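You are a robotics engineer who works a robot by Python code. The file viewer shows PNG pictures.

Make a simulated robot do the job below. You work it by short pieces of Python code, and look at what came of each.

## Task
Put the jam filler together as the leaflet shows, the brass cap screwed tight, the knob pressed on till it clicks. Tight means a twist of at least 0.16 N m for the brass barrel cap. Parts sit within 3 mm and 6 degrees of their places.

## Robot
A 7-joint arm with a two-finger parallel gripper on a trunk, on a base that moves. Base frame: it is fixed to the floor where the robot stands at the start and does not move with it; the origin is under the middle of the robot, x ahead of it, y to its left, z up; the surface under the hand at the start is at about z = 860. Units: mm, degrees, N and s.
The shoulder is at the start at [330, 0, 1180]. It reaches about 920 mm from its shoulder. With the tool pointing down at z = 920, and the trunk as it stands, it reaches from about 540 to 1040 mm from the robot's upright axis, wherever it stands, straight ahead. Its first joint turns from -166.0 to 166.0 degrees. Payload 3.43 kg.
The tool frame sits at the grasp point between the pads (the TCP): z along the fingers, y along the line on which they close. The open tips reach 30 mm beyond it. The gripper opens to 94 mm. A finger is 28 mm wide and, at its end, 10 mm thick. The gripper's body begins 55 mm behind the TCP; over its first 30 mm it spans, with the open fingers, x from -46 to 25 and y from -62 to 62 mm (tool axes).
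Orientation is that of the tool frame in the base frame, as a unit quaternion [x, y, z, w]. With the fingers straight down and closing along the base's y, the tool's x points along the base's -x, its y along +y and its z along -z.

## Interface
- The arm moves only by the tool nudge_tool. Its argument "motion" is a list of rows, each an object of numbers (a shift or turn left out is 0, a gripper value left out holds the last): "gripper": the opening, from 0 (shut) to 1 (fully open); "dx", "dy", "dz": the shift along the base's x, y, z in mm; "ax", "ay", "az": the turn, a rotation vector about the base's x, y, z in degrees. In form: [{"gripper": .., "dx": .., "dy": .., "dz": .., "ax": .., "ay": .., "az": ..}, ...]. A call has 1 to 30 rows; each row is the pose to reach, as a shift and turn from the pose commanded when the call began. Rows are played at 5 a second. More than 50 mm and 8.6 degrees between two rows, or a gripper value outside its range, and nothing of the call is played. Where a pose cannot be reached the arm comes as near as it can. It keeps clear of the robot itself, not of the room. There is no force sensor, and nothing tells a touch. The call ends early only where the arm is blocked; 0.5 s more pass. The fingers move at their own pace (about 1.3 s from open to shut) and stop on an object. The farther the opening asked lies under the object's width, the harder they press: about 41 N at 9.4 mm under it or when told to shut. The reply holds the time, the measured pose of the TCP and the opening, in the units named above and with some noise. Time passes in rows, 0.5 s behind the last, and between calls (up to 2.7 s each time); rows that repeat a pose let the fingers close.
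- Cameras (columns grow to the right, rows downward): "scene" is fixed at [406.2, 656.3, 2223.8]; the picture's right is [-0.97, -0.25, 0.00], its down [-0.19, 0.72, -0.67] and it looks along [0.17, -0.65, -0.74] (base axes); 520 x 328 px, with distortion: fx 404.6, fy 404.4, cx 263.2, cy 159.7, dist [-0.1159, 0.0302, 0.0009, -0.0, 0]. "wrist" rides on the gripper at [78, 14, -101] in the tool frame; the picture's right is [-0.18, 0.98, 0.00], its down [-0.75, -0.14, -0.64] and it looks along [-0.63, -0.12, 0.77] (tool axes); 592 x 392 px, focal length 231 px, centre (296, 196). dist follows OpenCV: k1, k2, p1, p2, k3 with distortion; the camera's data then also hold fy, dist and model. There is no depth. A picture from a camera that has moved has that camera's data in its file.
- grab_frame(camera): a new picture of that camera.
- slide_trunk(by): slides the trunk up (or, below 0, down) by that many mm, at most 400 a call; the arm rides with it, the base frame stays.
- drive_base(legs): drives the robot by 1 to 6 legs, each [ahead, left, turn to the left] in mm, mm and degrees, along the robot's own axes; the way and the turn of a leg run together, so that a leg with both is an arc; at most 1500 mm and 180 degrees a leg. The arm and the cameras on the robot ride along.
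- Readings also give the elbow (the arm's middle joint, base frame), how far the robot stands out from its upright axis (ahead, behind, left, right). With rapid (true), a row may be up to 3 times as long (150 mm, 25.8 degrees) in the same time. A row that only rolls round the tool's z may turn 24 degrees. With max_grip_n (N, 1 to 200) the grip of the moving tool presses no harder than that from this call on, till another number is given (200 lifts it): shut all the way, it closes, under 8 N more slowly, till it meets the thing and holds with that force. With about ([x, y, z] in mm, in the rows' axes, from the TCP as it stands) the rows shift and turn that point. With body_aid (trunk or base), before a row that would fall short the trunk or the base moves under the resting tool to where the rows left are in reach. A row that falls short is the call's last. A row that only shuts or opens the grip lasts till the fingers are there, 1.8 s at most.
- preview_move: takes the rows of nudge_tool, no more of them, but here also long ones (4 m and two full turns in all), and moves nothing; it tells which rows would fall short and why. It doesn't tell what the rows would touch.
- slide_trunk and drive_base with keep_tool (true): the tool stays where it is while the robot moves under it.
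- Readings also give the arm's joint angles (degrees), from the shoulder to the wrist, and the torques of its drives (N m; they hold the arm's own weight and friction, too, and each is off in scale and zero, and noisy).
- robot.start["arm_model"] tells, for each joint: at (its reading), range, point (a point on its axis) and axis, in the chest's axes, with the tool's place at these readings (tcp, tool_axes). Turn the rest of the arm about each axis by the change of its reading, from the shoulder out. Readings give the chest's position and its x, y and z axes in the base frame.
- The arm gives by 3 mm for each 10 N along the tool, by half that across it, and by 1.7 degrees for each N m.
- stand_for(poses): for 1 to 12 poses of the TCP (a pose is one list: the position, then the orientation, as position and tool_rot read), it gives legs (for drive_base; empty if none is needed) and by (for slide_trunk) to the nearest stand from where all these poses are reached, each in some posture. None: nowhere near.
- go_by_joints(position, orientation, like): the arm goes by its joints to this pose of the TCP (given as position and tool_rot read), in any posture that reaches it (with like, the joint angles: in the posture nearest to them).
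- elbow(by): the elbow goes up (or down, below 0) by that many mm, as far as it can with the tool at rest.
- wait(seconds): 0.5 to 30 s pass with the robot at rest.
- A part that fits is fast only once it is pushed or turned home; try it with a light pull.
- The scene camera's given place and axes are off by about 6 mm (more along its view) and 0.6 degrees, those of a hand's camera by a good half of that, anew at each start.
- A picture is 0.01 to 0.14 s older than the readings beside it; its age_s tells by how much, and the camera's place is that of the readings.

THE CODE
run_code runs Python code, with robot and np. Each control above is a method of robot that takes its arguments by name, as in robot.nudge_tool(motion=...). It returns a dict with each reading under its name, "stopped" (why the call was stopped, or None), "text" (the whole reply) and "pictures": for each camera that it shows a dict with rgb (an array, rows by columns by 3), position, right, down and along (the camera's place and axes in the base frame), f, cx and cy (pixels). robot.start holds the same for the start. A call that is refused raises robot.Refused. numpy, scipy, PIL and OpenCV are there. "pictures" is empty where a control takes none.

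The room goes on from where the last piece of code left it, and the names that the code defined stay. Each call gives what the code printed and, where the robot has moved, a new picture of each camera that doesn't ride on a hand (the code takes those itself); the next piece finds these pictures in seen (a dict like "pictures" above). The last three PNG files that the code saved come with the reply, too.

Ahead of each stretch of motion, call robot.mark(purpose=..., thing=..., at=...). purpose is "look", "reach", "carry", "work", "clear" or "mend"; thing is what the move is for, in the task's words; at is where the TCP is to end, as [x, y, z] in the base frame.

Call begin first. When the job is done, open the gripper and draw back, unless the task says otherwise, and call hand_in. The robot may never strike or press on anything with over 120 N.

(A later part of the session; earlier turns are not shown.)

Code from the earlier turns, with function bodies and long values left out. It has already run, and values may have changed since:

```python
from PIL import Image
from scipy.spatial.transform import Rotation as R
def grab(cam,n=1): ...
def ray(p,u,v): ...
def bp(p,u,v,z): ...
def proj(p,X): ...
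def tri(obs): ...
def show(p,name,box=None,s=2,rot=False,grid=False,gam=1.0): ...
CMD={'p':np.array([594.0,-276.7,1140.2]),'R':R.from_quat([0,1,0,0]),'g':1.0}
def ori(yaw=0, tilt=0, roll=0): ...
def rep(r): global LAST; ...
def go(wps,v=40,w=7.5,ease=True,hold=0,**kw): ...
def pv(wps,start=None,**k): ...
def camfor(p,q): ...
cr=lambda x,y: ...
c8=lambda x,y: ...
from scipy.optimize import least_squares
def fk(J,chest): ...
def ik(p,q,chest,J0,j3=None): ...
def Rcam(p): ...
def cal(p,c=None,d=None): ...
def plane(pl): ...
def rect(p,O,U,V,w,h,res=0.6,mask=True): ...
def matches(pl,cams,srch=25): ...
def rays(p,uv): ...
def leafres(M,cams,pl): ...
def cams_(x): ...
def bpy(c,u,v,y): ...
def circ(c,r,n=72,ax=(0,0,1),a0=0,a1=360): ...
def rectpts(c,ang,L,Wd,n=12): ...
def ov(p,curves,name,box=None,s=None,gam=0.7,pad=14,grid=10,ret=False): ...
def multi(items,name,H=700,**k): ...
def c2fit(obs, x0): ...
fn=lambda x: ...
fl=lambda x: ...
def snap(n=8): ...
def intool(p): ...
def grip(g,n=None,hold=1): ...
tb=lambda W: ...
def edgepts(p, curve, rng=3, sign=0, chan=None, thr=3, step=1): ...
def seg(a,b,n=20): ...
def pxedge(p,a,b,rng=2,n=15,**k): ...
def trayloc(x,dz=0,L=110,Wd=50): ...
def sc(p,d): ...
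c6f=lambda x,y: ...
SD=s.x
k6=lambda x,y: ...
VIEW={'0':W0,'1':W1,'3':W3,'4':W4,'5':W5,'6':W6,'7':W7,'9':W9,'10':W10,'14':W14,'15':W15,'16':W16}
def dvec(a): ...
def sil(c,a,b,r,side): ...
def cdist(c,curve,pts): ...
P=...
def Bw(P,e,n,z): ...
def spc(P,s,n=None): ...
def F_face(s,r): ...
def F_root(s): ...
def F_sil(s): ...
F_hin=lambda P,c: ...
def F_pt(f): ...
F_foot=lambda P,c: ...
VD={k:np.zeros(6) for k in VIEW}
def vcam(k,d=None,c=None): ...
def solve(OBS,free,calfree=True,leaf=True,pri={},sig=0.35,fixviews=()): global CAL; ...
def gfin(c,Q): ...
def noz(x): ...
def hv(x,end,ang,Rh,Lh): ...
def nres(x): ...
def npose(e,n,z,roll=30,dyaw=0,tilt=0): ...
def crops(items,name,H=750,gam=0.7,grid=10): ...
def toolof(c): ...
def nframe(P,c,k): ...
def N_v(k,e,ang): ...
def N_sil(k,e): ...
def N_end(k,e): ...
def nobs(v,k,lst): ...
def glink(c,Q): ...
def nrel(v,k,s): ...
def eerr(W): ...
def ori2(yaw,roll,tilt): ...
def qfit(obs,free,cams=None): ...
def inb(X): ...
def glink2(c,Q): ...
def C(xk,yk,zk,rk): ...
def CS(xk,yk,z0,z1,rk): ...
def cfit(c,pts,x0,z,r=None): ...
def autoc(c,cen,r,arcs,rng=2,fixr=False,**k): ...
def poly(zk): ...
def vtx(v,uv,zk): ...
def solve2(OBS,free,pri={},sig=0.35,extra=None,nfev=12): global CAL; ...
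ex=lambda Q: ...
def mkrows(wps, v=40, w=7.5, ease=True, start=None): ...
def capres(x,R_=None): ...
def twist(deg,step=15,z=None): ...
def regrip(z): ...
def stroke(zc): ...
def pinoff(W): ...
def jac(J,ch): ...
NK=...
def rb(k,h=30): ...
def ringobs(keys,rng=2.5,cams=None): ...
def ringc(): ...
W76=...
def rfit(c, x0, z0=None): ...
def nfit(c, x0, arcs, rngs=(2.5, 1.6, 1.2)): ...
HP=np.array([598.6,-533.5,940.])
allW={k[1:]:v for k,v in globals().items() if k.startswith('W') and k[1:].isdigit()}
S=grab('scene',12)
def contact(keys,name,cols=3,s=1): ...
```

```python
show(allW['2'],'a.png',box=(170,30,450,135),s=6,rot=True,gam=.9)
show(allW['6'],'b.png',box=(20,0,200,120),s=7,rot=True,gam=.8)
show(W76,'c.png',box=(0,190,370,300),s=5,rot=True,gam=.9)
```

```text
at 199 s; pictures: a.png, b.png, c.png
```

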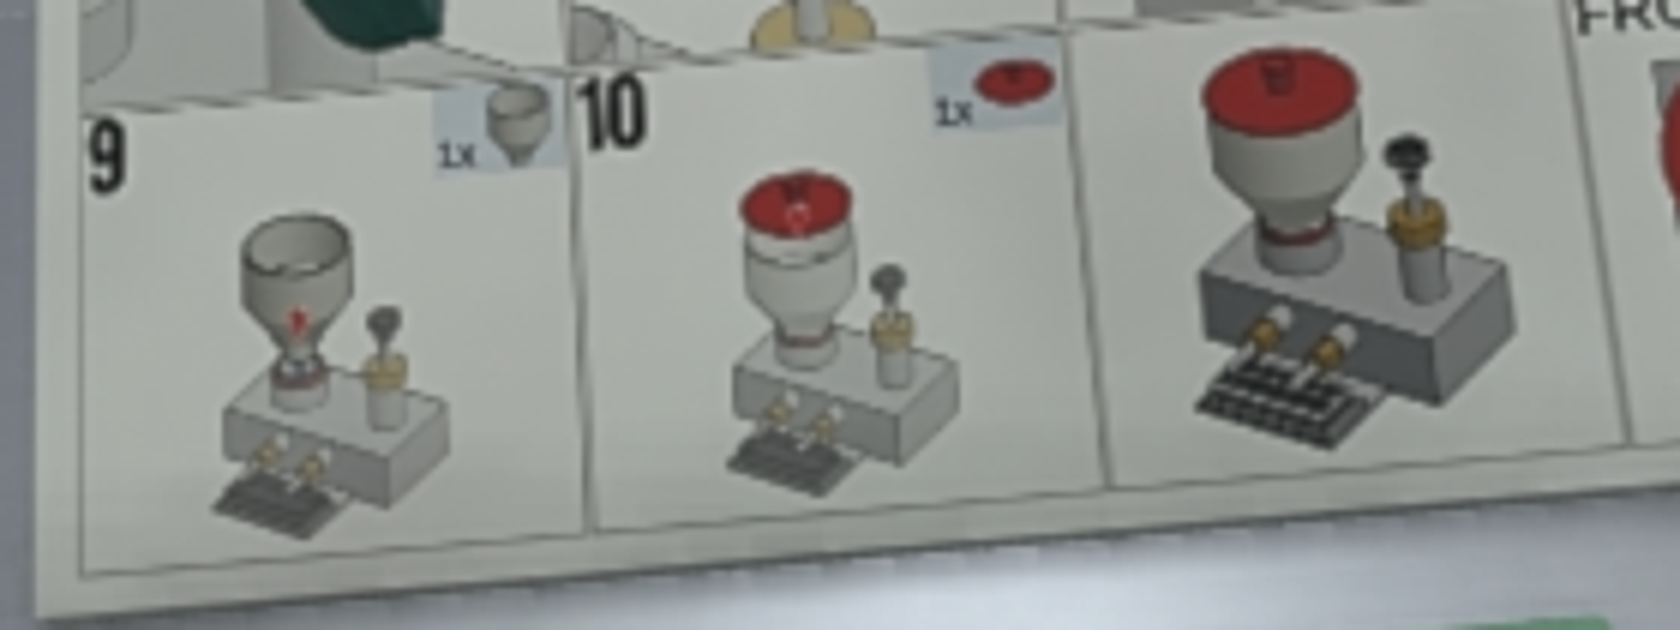

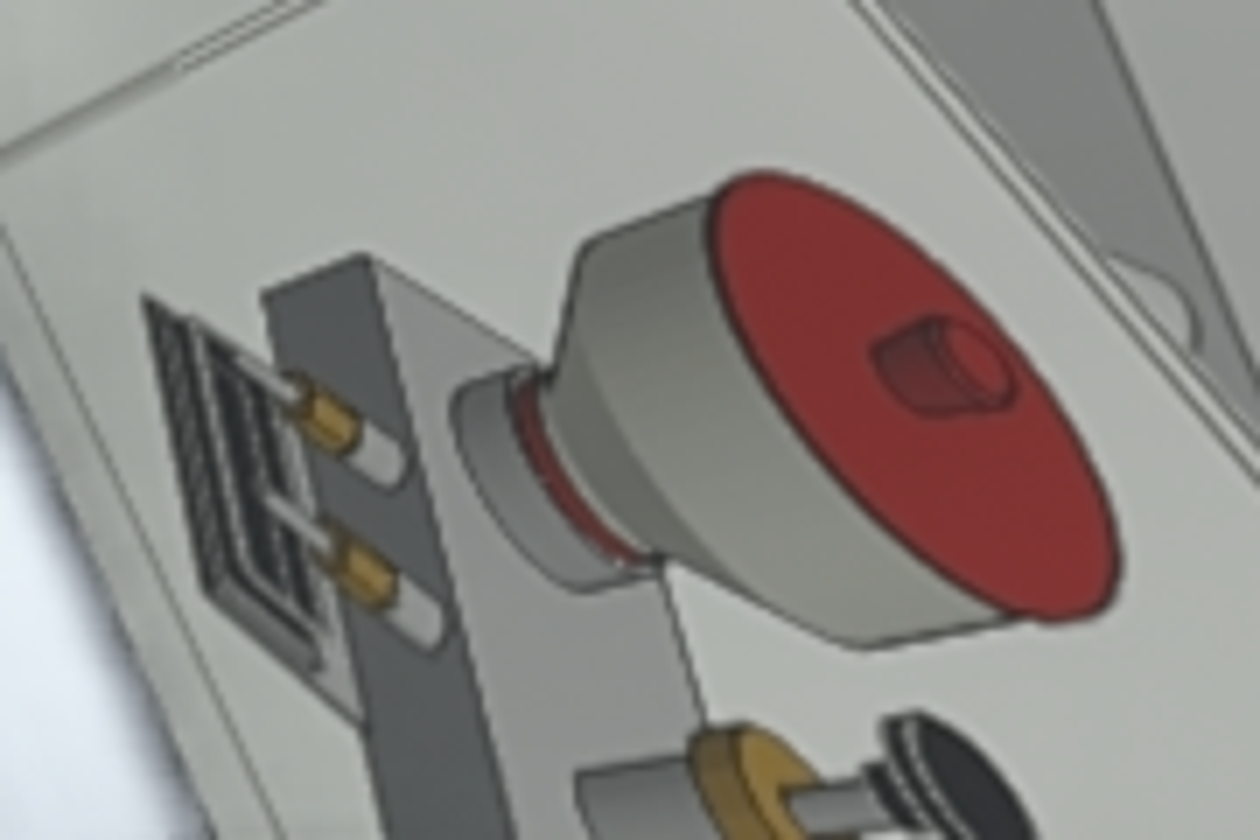

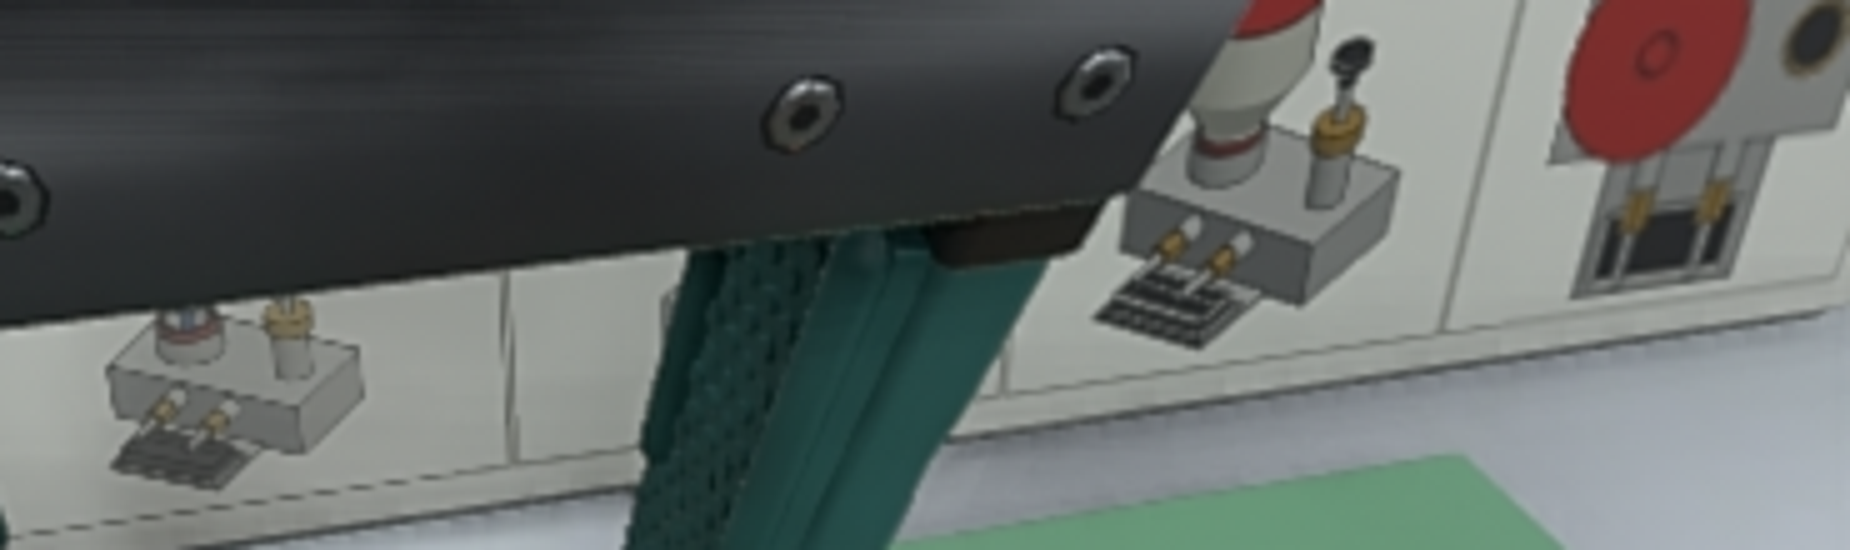

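```python
for k in ('69','70','72','79','10','73'):
    if k not in VIEW: VIEW[k]=allW[k];VD[k]=np.zeros(6)
P.update(hx=598.6,hy=-533.5,hz=1003.,hR=63.,hRi=59.5,hz1=940.,hR1=63.,hz2=898.,hR2=30.,hz3=888.,hz4=884.,hRh=28.)
def hopc(n=72): return [circ([P['hx'],P['hy'],P[z]],P[r],n) for z,r in [('hz','hR'),('hz','hRi'),('hz1','hR1'),('hz2','hR2'),('hz3','hR2'),('zm','hRh')]]
ov(vcam('0'),hopc(),'a.png',box=(0,65,180,205),s=7)
ov(vcam('69'),hopc(144),'b.png',box=(0,150,90,330),s=6,gam=.6)
ov(vcam('15'),hopc(144),'c.png',box=(0,20,100,260),s=5,gam=.6)
```

```text
at 199 s; pictures: a.png, b.png, c.png
```

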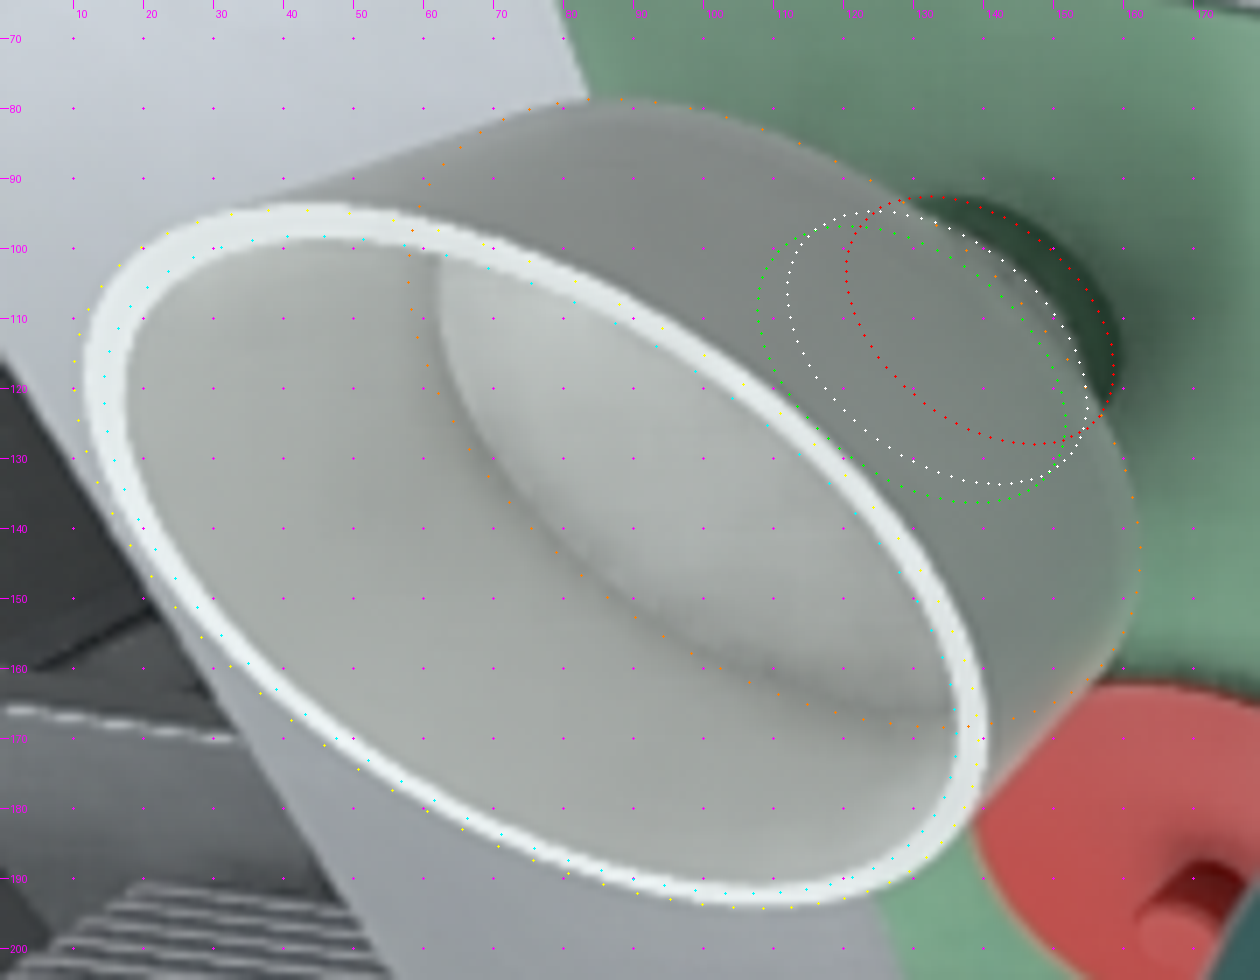

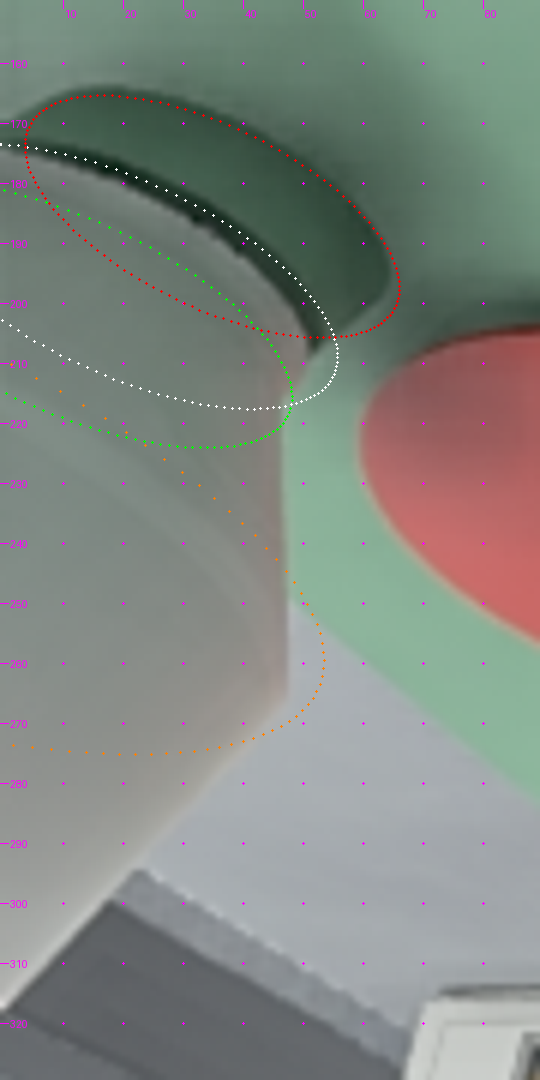

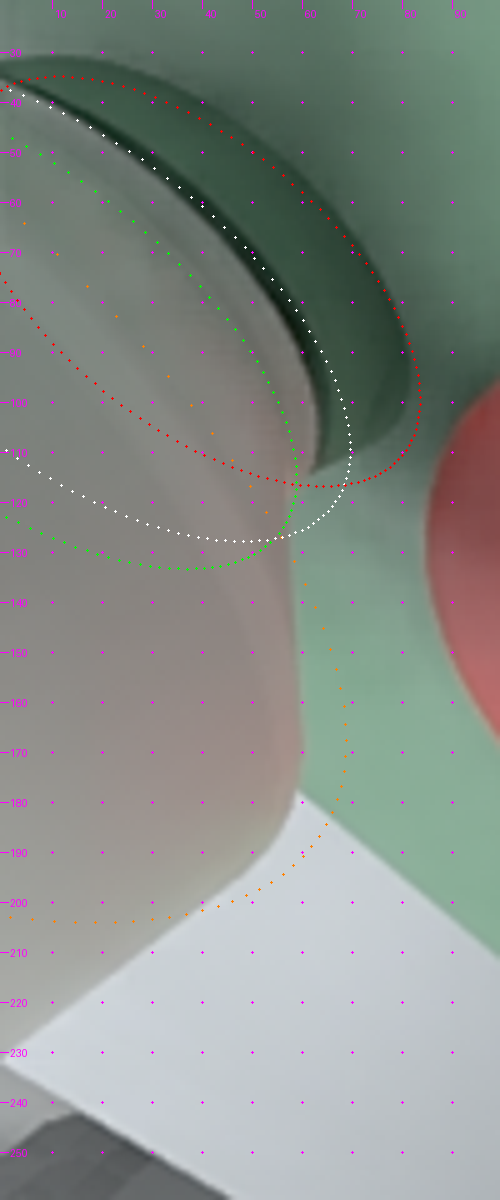

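```python
obs=[('15',C('hx','hy','zm','hRh'),np.array([(10,30.6),(20,31),(30,33),(40,37.2),(50,43),(60,51),(70,62),(77,75),(81,90)],float)),
('15',C('hx','hy','hz3','hR2'),np.array([(0,35.5),(10,40.5),(20,47),(30,54.5),(40,63.5),(50,75),(57,85),(62,97),(63,108)],float)),
('15',C('hx','hy','hz1','hR1'),np.array([(60,172),(58.5,180),(55,188),(50,193)],float)),
('69',C('hx','hy','zm','hRh'),np.array([(10,164.5),(20,164),(30,166),(40,169.5),(50,176),(58,183.5),(63,191),(64.3,196)],float)),
('69',C('hx','hy','hz3','hR2'),np.array([(0,174),(10,175.5),(20,179.5),(30,185),(40,192),(47,199.5),(50.5,206)],float)),
('69',C('hx','hy','hz1','hR1'),np.array([(47.4,260),(46.5,265)],float)),
('0',C('hx','hy','hz1','hR1'),np.array([(80,79.5),(90,78.7),(100,80.3),(110,83.6),(120,88.5),(158,127),(161,136),(162,145),(160,155)],float)),
('0',C('hx','hy','zm','hRh'),np.array([(133,92.5),(140,93),(150,98.5),(156,105.5),(159.5,114),(159,120)],float)),
('0',C('hx','hy','hz','hR'),np.array([(11.5,118),(13,108),(20,99.5),(30,95),(45,93.4),(60,95.5),(80,102.5),(100,114.5),(120,133),(135,154),(140.3,170),(137,183),(125,191.7),(108,194),(90,192),(70,184.7),(50,173),(30,156),(17,137)],float)),
('0',C('hx','hy','hz','hRi'),np.array([(17.3,120),(20,108.5),(30,100.7),(45,98.4),(60,100.2),(80,107.2),(100,119.3),(120,138.5),(132,155),(136.2,170),(133,182),(122,189),(108,190.8),(90,188.6),(70,181.3),(50,169.3),(30,151),(20,134)],float))]
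def hsil(Q,c): 
    a=[Q['hx'],Q['hy']]
    return np.r_[sil(c,a+[Q['hz1']],a+[Q['hz']],Q['hR1'],1)[:1],sil(c,a+[Q['hz1']],a+[Q['hz']],Q['hR'],1)[1:],sil(c,a+[Q['hz1']],a+[Q['hz']],Q['hR'],-1)[1:],sil(c,a+[Q['hz1']],a+[Q['hz']],Q['hR1'],-1)[:1]]
obs+=[('15',hsil,np.array([(45,197.2),(30,209),(15,220.5),(1,231)],float)),('69',hsil,np.array([(40,274.5),(30,285.5),(20,296.5),(10,307),(1,317)],float)),('0',hsil,np.array([(45,91.2),(55,87.5),(65,83.8),(150,168),(143,176.5)],float))]
qfit(obs,['hx','hy','hz','hR','hRi','hz1','hR1','hz3','hR2','hRh'])
for o in obs: print(o[0],cdist(vcam(o[0]),o[1](P,vcam(o[0])),o[2]).round(1))
P['hz2']=P['hz3']+8
ov(vcam('9'),hopc(144),'a.png',box=(0,20,100,260),s=5,gam=.6)
ov(vcam('69'),hopc(144),'b.png',box=(0,150,90,330),s=6,gam=.6)
ov(sc(S,SD),hopc(),'c.png')
```

```text
{'hx': 597.36, 'hy': -529.53, 'hz': 1005.16, 'hR': 62.36, 'hRi': 57.66, 'hz1': 945.77, 'hR1': 62.32, 'hz3': 892.14, 'hR2': 28.82, 'hRh': 27.06} rms 0.82 max 2.2
15 [-0.4  0.1  1.1  1.5  2.   2.1  1.8  0.3 -1. ]
15 [ 0.2  0.1 -0.2 -0.2 -0.1 -0.1  0.2  0.1 -0.1]
15 [0.2 0.2 0.5 0. ]
69 [ 0.8 -0.1 -0.3 -0.1 -1.  -1.7 -2.1 -1.9]
69 [ 0.9  1.3  0.7  0.1 -0.2 -0.8 -1.2]
69 [-1.1 -2.2]
0 [-0.5  0.2  0.3  0.3  0.1  0.1 -0.1 -0.1  0. ]
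0 [-0.5 -0.1 -0.1 -0.4 -0.2 -0.1]
0 [-0.5  0.   0.1  0.1  0.4  0.4  0.3 -0.5 -1.7 -1.3  0.3  0.9  0.6  0.2
  0.7  0.4  0.1  0.1 -0.7]
0 [-0.6  0.5  0.8  0.4  0.2 -0.2 -1.  -1.9 -0.7  0.4  1.4  0.5 -0.2 -0.2
 -0.3 -0.4 -0.2 -0.5]
15 [0.1 0.4 0.5 0.4]
69 [-1.6 -1.4 -1.1 -1.2 -0.9]
0 [-1.2 -0.8 -0.5  0.3  0.8]
at 199 s; pictures: a.png, b.png, c.png
```

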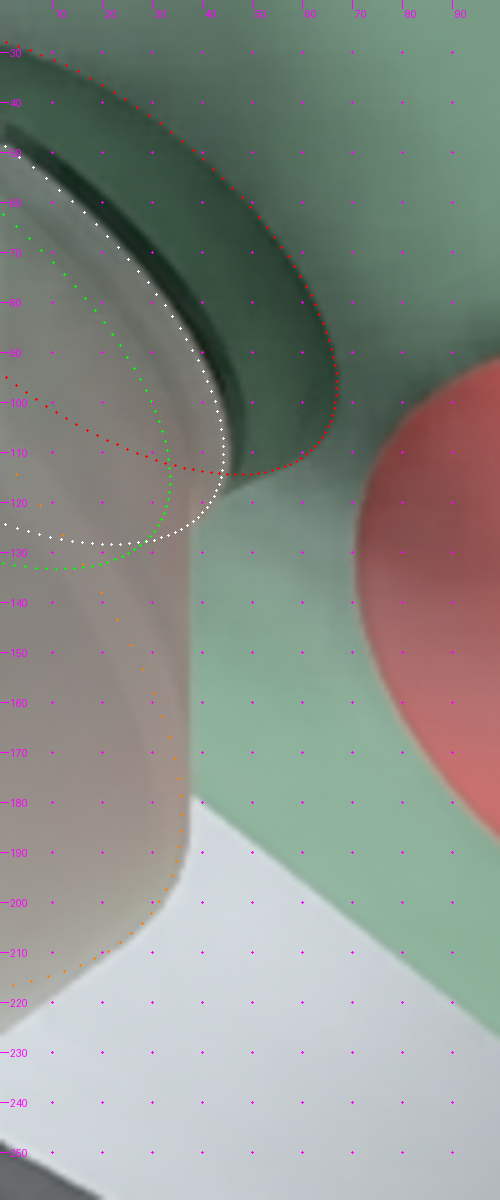

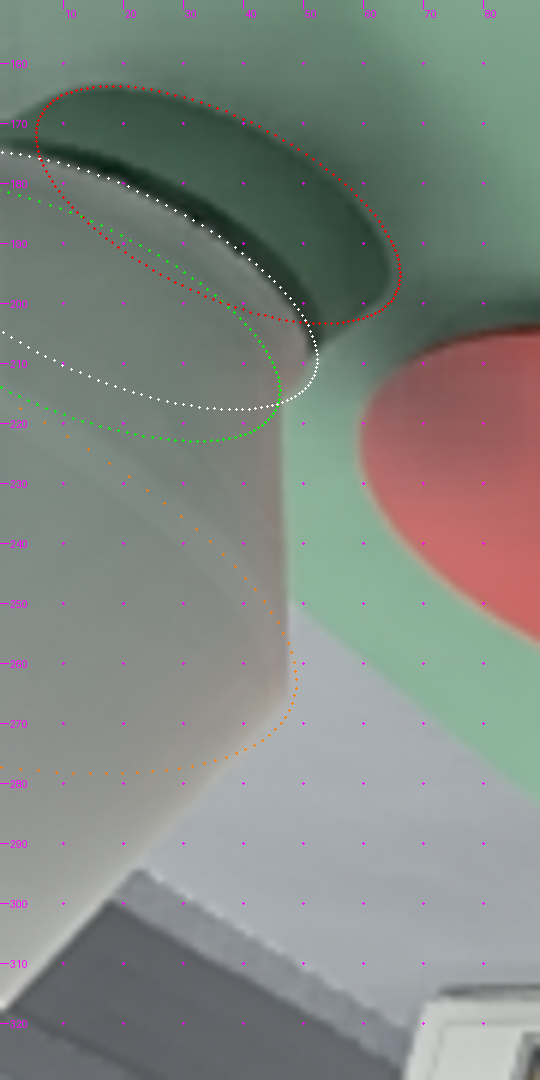

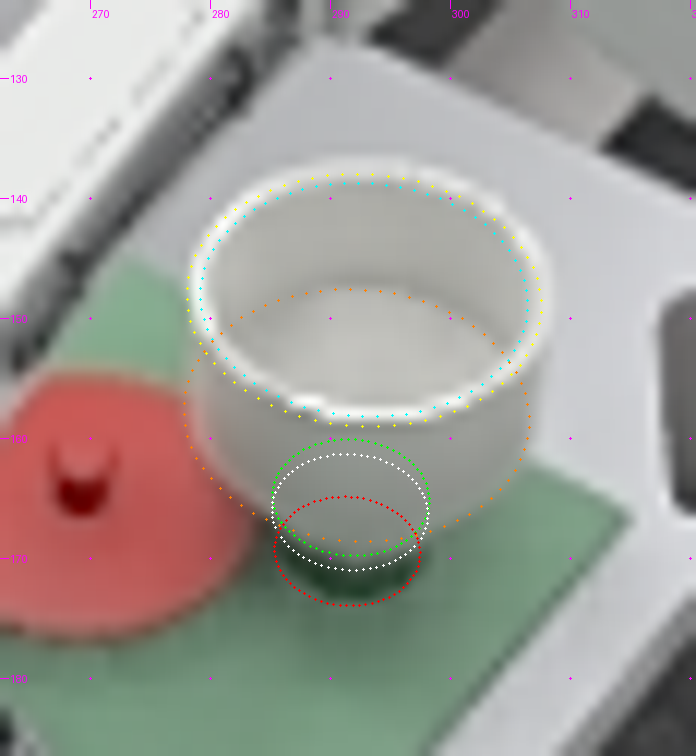

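```python
yt=ori(-22).apply([0,1,0]);print(yt)
hp=np.array([597.0,-530.5,0])-60.1*yt;print(hp)
npl=np.r_[NK[:2],0]-60.1*yt;print(npl)
wps=[([766.5,-278,1018],None,None),([748,-315,1048],None,0.32),([625,-530,1060],None,None),(hp+[0,1.5,1050],None,None),(hp+[0,1.5,993],None,None),(hp+[0,1.5,1100],None,None),(npl+[0,0,1130],None,None),(npl+[0,0,1066],None,None)]
r=pv(wps,v=45)
```

```text
[0.37460659 0.92718385 0.        ]
[ 574.48614374 -586.22374966    0.        ]
[ 743.38614374 -334.42374966    0.        ]
22 every row is in reach
at 199 s; pictures: scene
```

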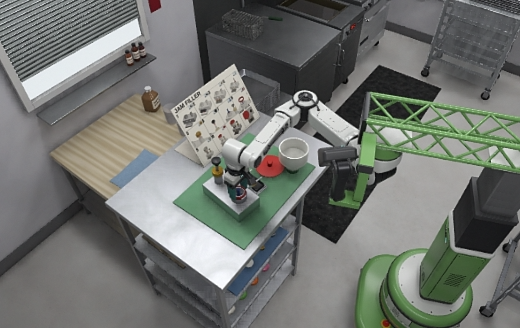

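```python
am=robot.start['arm_model']
try: RG=np.array([j['range'] for j in am['joints']],float)
except Exception as e: print(type(am),list(am)[:5] if isinstance(am,dict) else am[0])
robot.mark(purpose="clear",thing="red ring",at=[766.5,-278,1018])
go([([766.7,-277.7,988.5],None,0.78)],v=10,hold=1,ease=False)
robot.mark(purpose="reach",thing="hopper",at=[574.5,-586,993])
wps=[([766.5,-278,1018],None,None),([748,-315,1048],None,None),([625,-530,1060],None,0.32),(hp+[-0.3,2.0,1050],None,None)]
go(wps,v=40)
W81=snap();VIEW['81']=W81;VD['81']=np.zeros(6)
ov(cal(W81),hopc(),'a.png',box=(250,0,592,300),s=4);show(W81,'b.png',s=2,gam=.8)
```

```text
<class 'dict'> ['at', 'range', 'point', 'axis', 'slides']
t 199.3 pos [767.1, -279.8, 987.1] err [ 0.4 -2.1 -1.4] rot err [-0.07  0.25 -0.01] gap 73.2 stopped None
  J [44.8, 92.5, -92.6, 117.3, 91.2, -86.6, 94.5] T [0.48, 14.02, 6.5, -0.21, -1.25, 0.14, 0.16] elbow [570.5, -562.1, 1214.8] chest [282.0, -328.1, 1197.6]
t 202.3 pos [573.9, -584.4, 1048.8] err [-0.3 -0.2 -1.2] rot err [ 0.    0.   -0.04] gap 30.5 stopped None
  J [100.7, 93.4, -80.3, 136.4, 99.4, -94.2, 58.5] T [-0.12, 12.18, 5.51, -1.71, -1.17, -0.07, 0.2] elbow [248.5, -697.0, 1227.0] chest [282.0, -328.4, 1195.6]
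pic-cmd [-0.04 -1.87 -0.9 ] [ 0.11 -0.02 -0.07] read-cmd [-0.29 -0.18 -1.2 ] [ 0.    0.   -0.04]
at 202 s; pictures: scene, a.png, b.png
```

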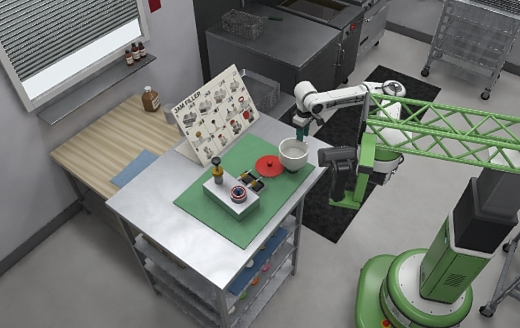

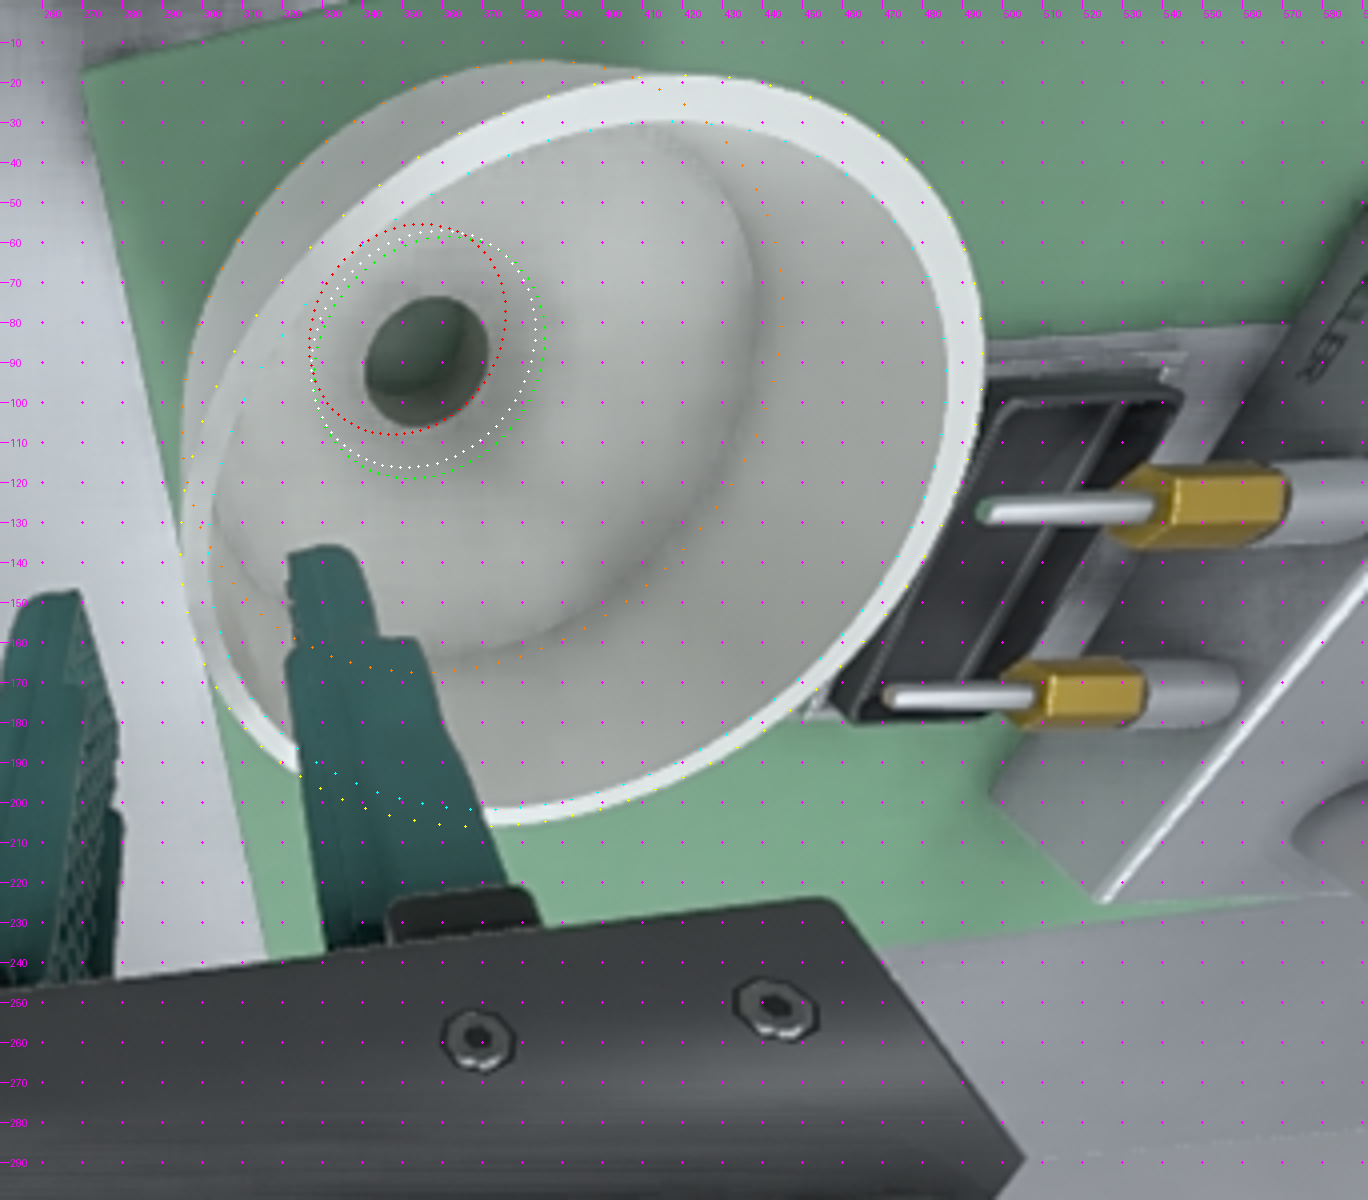

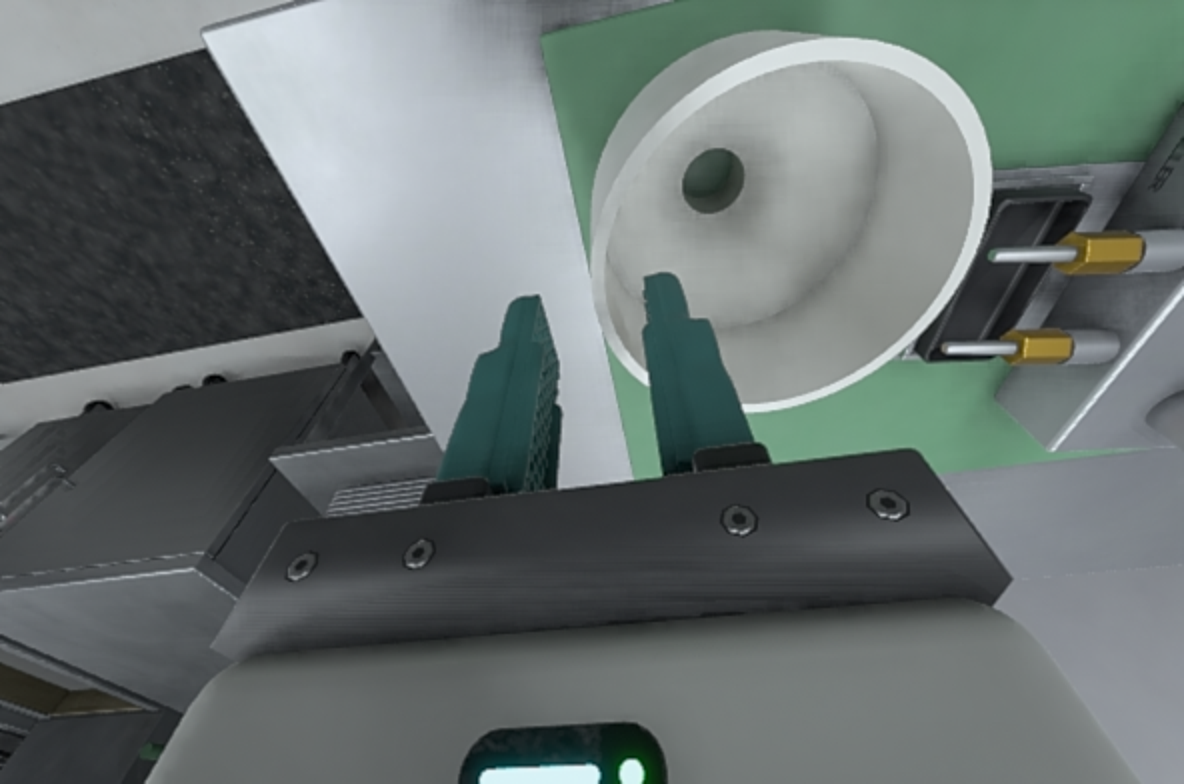

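```python
RG=np.array(am['range'],float)
P.update(hb=16.,hzb=890.,hzs=870.5)
c=vcam('81')
def arcpts(c,cen,r,arcs,rng,st=4,**k): return np.concatenate([edgepts(c,circ(cen,r,max(4,int((b-a)/st)),a0=a,a1=b),rng,**k) for a,b in arcs])
for rng in (2,1.3):
    H=lambda z:[P['hx'],P['hy'],P[z]]
    o81=[('81',C('hx','hy','hz','hR'),arcpts(c,H('hz'),P['hR'],[(-10,280)],rng,thr=4)),('81',C('hx','hy','hz','hRi'),arcpts(c,H('hz'),P['hRi'],[(-10,280)],rng,thr=4)),('81',C('hx','hy','hz1','hR1'),arcpts(c,H('hz1'),P['hR1'],[(135,225)],rng,thr=3))]
    qfit(obs+o81,['hx','hy','hz','hR','hRi','hz1','hR1','hz3','hR2','hRh'])
print([np.abs(cdist(c,o[1](P,c),o[2])).mean().round(2) for o in o81])
bore=np.array([(340.7,92),(343,83),(350,75.7),(358,73.5),(366,76),(371.3,85),(369.5,96),(362,103.5),(353,106),(345,103)],float)
for z in (885,890,895,900): print(z,cfit(c,bore,[597,-530,16],z))
show(W81,'a.png',box=(330,62,385,117),s=16,grid=5,gam=.6)
```

```text
{'hx': 597.35, 'hy': -529.43, 'hz': 1005.27, 'hR': 62.31, 'hRi': 57.69, 'hz1': 945.95, 'hR1': 62.39, 'hz3': 892.18, 'hR2': 28.78, 'hRh': 26.98} rms 0.54 max 2.2
{'hx': 597.34, 'hy': -529.43, 'hz': 1005.28, 'hR': 62.3, 'hRi': 57.69, 'hz1': 945.95, 'hR1': 62.39, 'hz3': 892.18, 'hR2': 28.78, 'hRh': 26.98} rms 0.53 max 2.2
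[np.float64(0.14), np.float64(0.13), np.float64(0.14)]
885 (array([ 601.66487343, -528.84960897,  885.        ]), np.float64(16.465948646500838), np.float64(0.29))
890 (array([ 599.8853172 , -529.14926323,  890.        ]), np.float64(16.15396532416195), np.float64(0.29))
895 (array([ 598.10576099, -529.44891749,  895.        ]), np.float64(15.841981972496752), np.float64(0.29))
900 (array([ 596.32620477, -529.74857176,  900.        ]), np.float64(15.529998685480274), np.float64(0.29))
at 202 s; pictures: a.png
```

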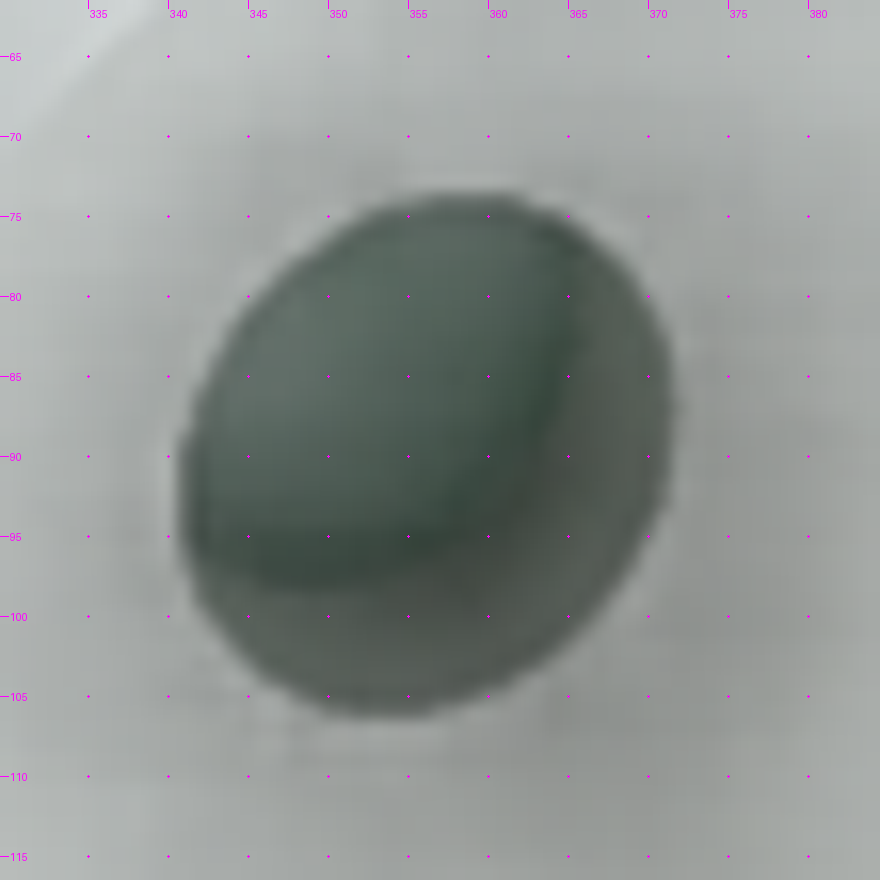

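```python
want=np.array([P['hx'],P['hy'],0])-60*yt
d=(want-W81['t'])[:2];print(d)
tg=np.r_[CMD['p'][:2]+d*0.8,994.0]
go([(tg,None,None)],v=20)
W82=snap()
def hfit(c,x0,rngs=(3,1.8,1.2),bore=True,arcs=None):
    # hopper in the tool frame: x = rim centre, tilt about x and y (deg)
    x=np.array(x0,float)
    def curves(x,n=180):
        ax=R.from_rotvec(np.radians([x[3],x[4],0])).apply([0,0,1]);c0=x[:3]
        return [circ(c0,62.3,n,ax),circ(c0,57.69,n,ax),circ(c0+HB[0]*ax,HB[1],n,ax),circ(c0+59.3*ax,62.35,n,ax)]
    arcs=arcs or [(0,-75,100,3),(1,-70,100,3),(2,0,360,10),(3,-50,10,3)]
    for rng in rngs:
        cv=curves(x,361);ob=[(k,edgepts(c,cv[k][np.arange(a,b,st)%360],rng,thr=3)) for k,a,b,st in arcs]
        s=least_squares(lambda x:np.concatenate([cdist(c,curves(x)[k],p) for k,p in ob if len(p)]),x,loss='soft_l1',f_scale=.3);x=s.x
    ax=R.from_rotvec(np.radians([x[3],x[4],0])).apply([0,0,1])
    print('hopper in tool',x.round(2),'spout end',(x[:3]+135*ax).round(2),'rms',np.sqrt(np.mean(s.fun**2)).round(2),[(len(p),np.abs(cdist(c,curves(x)[k],p)).mean().round(2).item()) for k,p in ob if len(p)]);return x,curves(x,72)
HB=[108.2,15.72]
x0=np.r_[W82['q'].inv().apply([P['hx'],P['hy'],P['hz']]-W82['t']),0,0];print(x0)
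c=intool(W82);xh,cv=hfit(c,x0);ov(c,cv,'a.png',box=(250,0,592,300),s=4)
```

```text
[0.8458692  0.18636156]
t 203.5 pos [574.2, -585.8, 993.3] err [-0.7 -1.7 -0.7] rot err [-0.11  0.02 -0.04] gap 30.5 stopped None
  J [100.8, 88.3, -88.6, 137.2, 89.9, -92.2, 58.6] T [0.65, 11.75, 5.8, -0.08, -1.28, 0.19, 0.16] elbow [249.8, -701.2, 1185.1] chest [282.0, -328.4, 1195.6]
pic-cmd [-1.33 -1.91 -1.3 ] [-0.06  0.08  0.03] read-cmd [-0.66 -1.73 -0.7 ] [-0.11  0.02 -0.04]
[ -0.61170814  61.12053175 -12.38455175   0.           0.        ]
hopper in tool [ 7.000e-02  6.039e+01 -1.251e+01 -2.000e-02 -1.100e-01] spout end [ -0.2   60.45 122.49] rms 0.23 [(48, 0.15), (57, 0.14), (36, 0.26), (20, 0.22)]
at 203 s; pictures: scene, a.png
```

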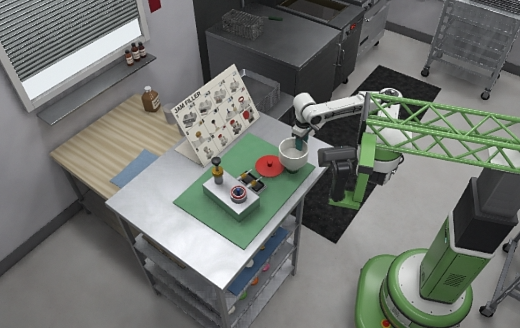

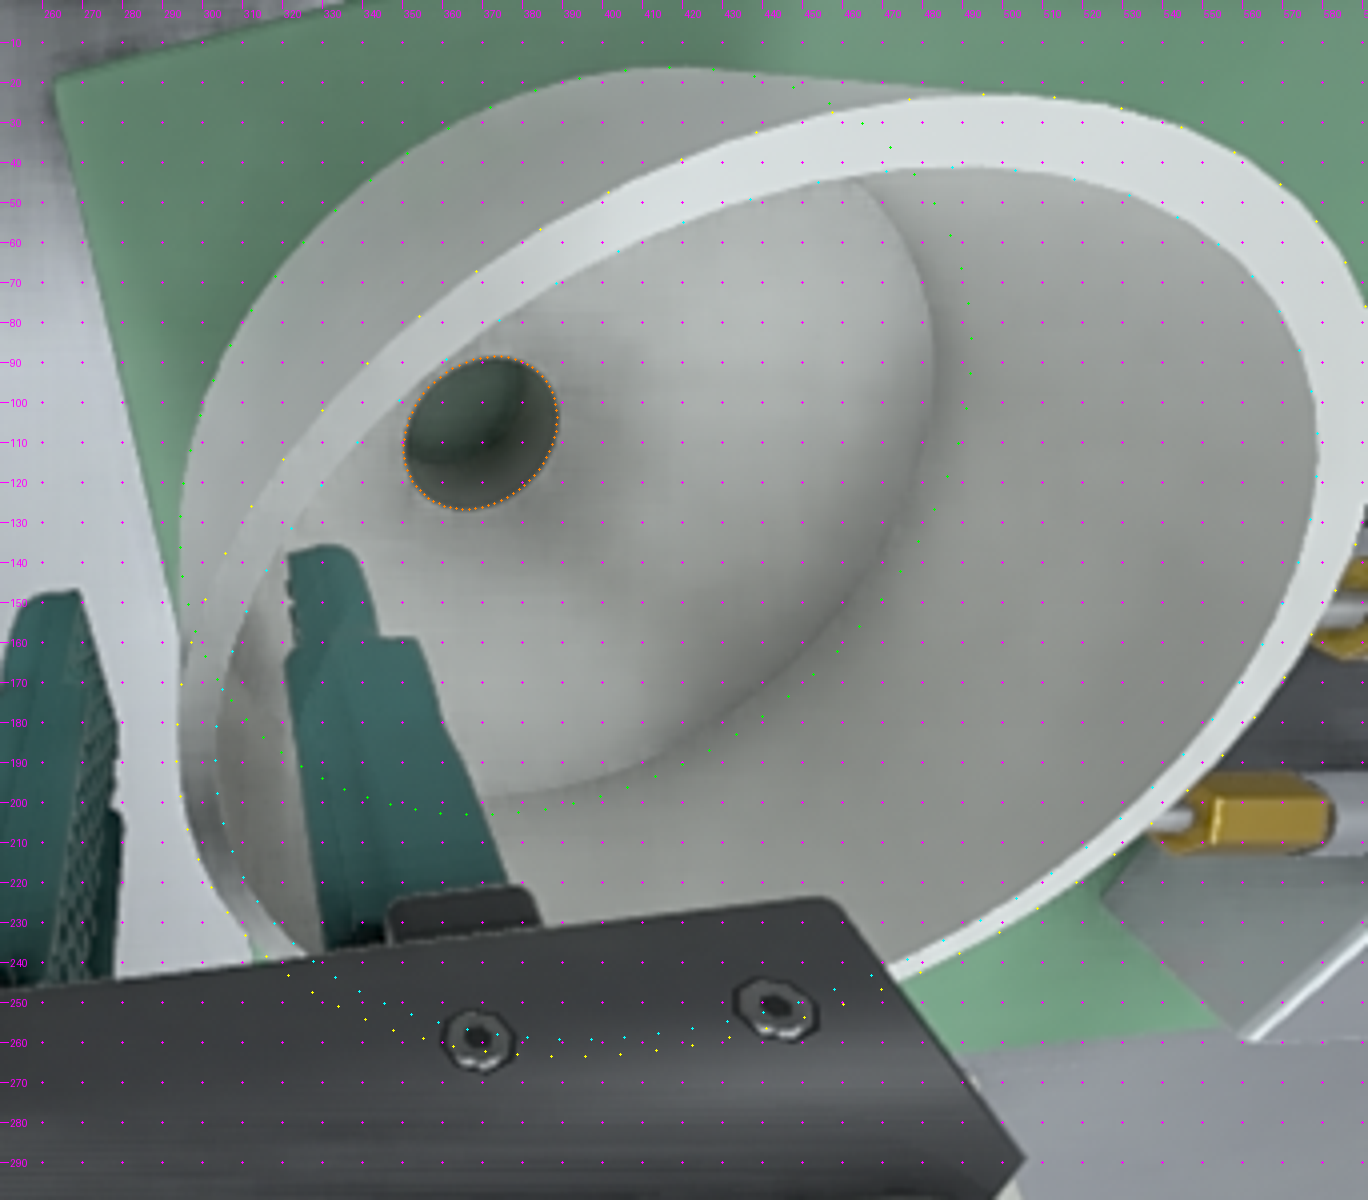

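```python
go([(CMD['p']+0.7*yt,None,0.0)],v=10,hold=2,ease=False,max_grip_n=35)
W83=snap();c=intool(W83);xh,cv=hfit(c,xh);ov(c,cv,'a.png',box=(250,0,592,300),s=3)
```

```text
t 205.0 pos [574.5, -584.8, 992.9] err [-0.6 -1.4 -1.1] rot err [ 0.11 -0.02 -0.04] gap 7.5 stopped None
  J [100.7, 88.2, -88.6, 137.1, 90.0, -92.2, 58.6] T [0.67, 11.65, 5.7, -0.24, -1.1, 0.06, 0.09] elbow [249.8, -701.2, 1185.1] chest [282.0, -328.4, 1195.6]
pic-cmd [ 0.3  -2.48 -0.51] [ 0.31 -0.05 -0.04] read-cmd [-0.63 -1.37 -1.1 ] [ 0.11 -0.02 -0.04]
hopper in tool [  0.51  58.47 -12.68  -0.28  -0.18] spout end [8.0000e-02 5.9120e+01 1.2232e+02] rms 0.28 [(55, 0.21), (56, 0.18), (36, 0.3), (20, 0.24)]
at 205 s; pictures: scene, a.png
```

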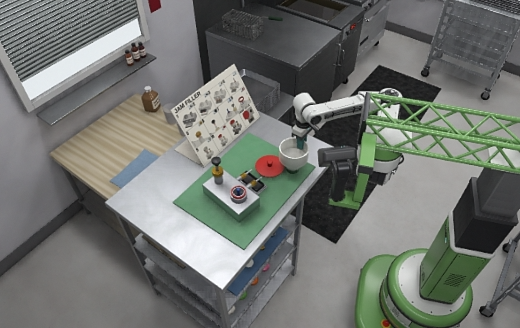

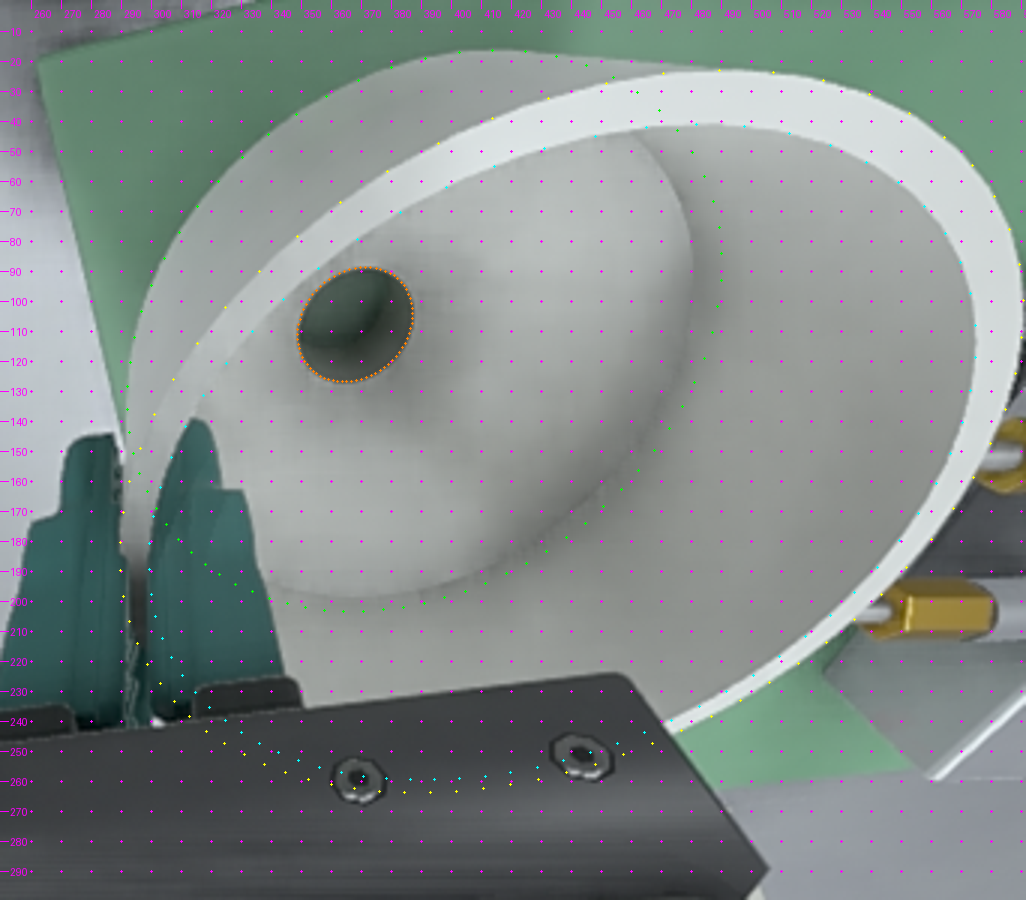

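```python
robot.mark(purpose="carry",thing="hopper",at=[744,-333,1066])
p0=CMD['p'].copy()
wps=[(p0+[0,0,35],None,None),([598,-548,1085],None,None),([690,-410,1122],None,None),([738,-340,1124],None,None),([743.6,-332.1,1116],None,None),([743.6,-332.1,1098],None,None)]
r=pv(wps,v=28)
if 'every row' in r['text']:
    go(wps,v=28)
    W84=snap();c=intool(W84);xh,cv=hfit(c,xh)
    x0=W84['q'].inv().apply(NK-W84['t']);print('neck in tool',x0)
    show(W84,'a.png',s=2,gam=.8)
    ov(c,[cv[2],circ(x0,20.8),circ(x0+[0,0,-16],6.05,24)],'b.png',box=(335,72,400,137),s=14,gam=.6)
```

```text
15 every row is in reach
t 208.4 pos [745.4, -333.4, 1098.4] err [ 1.8 -1.3  0.4] rot err [ 0.02  0.11 -0.15] gap 7.5 stopped None
  J [54.1, 103.7, -81.3, 119.8, 106.2, -90.6, 89.0] T [1.16, 13.06, 6.79, -2.79, -1.41, 0.29, 0.18] elbow [522.4, -596.7, 1288.4] chest [282.1, -328.3, 1195.1]
pic-cmd [ 0.4  -2.7  -0.21] [-0.02  0.15 -0.12] read-cmd [ 1.8 -1.3  0.4] [ 0.02  0.11 -0.15]
hopper in tool [ 5.100e-01  5.854e+01 -1.233e+01 -1.000e-02 -1.900e-01] spout end [6.0000e-02 5.8570e+01 1.2267e+02] rms 0.25 [(57, 0.17), (57, 0.16), (36, 0.29), (20, 0.23)]
neck in tool [  0.9530229   59.4207574  132.74573952]
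at 208 s; pictures: scene, a.png, b.png
```

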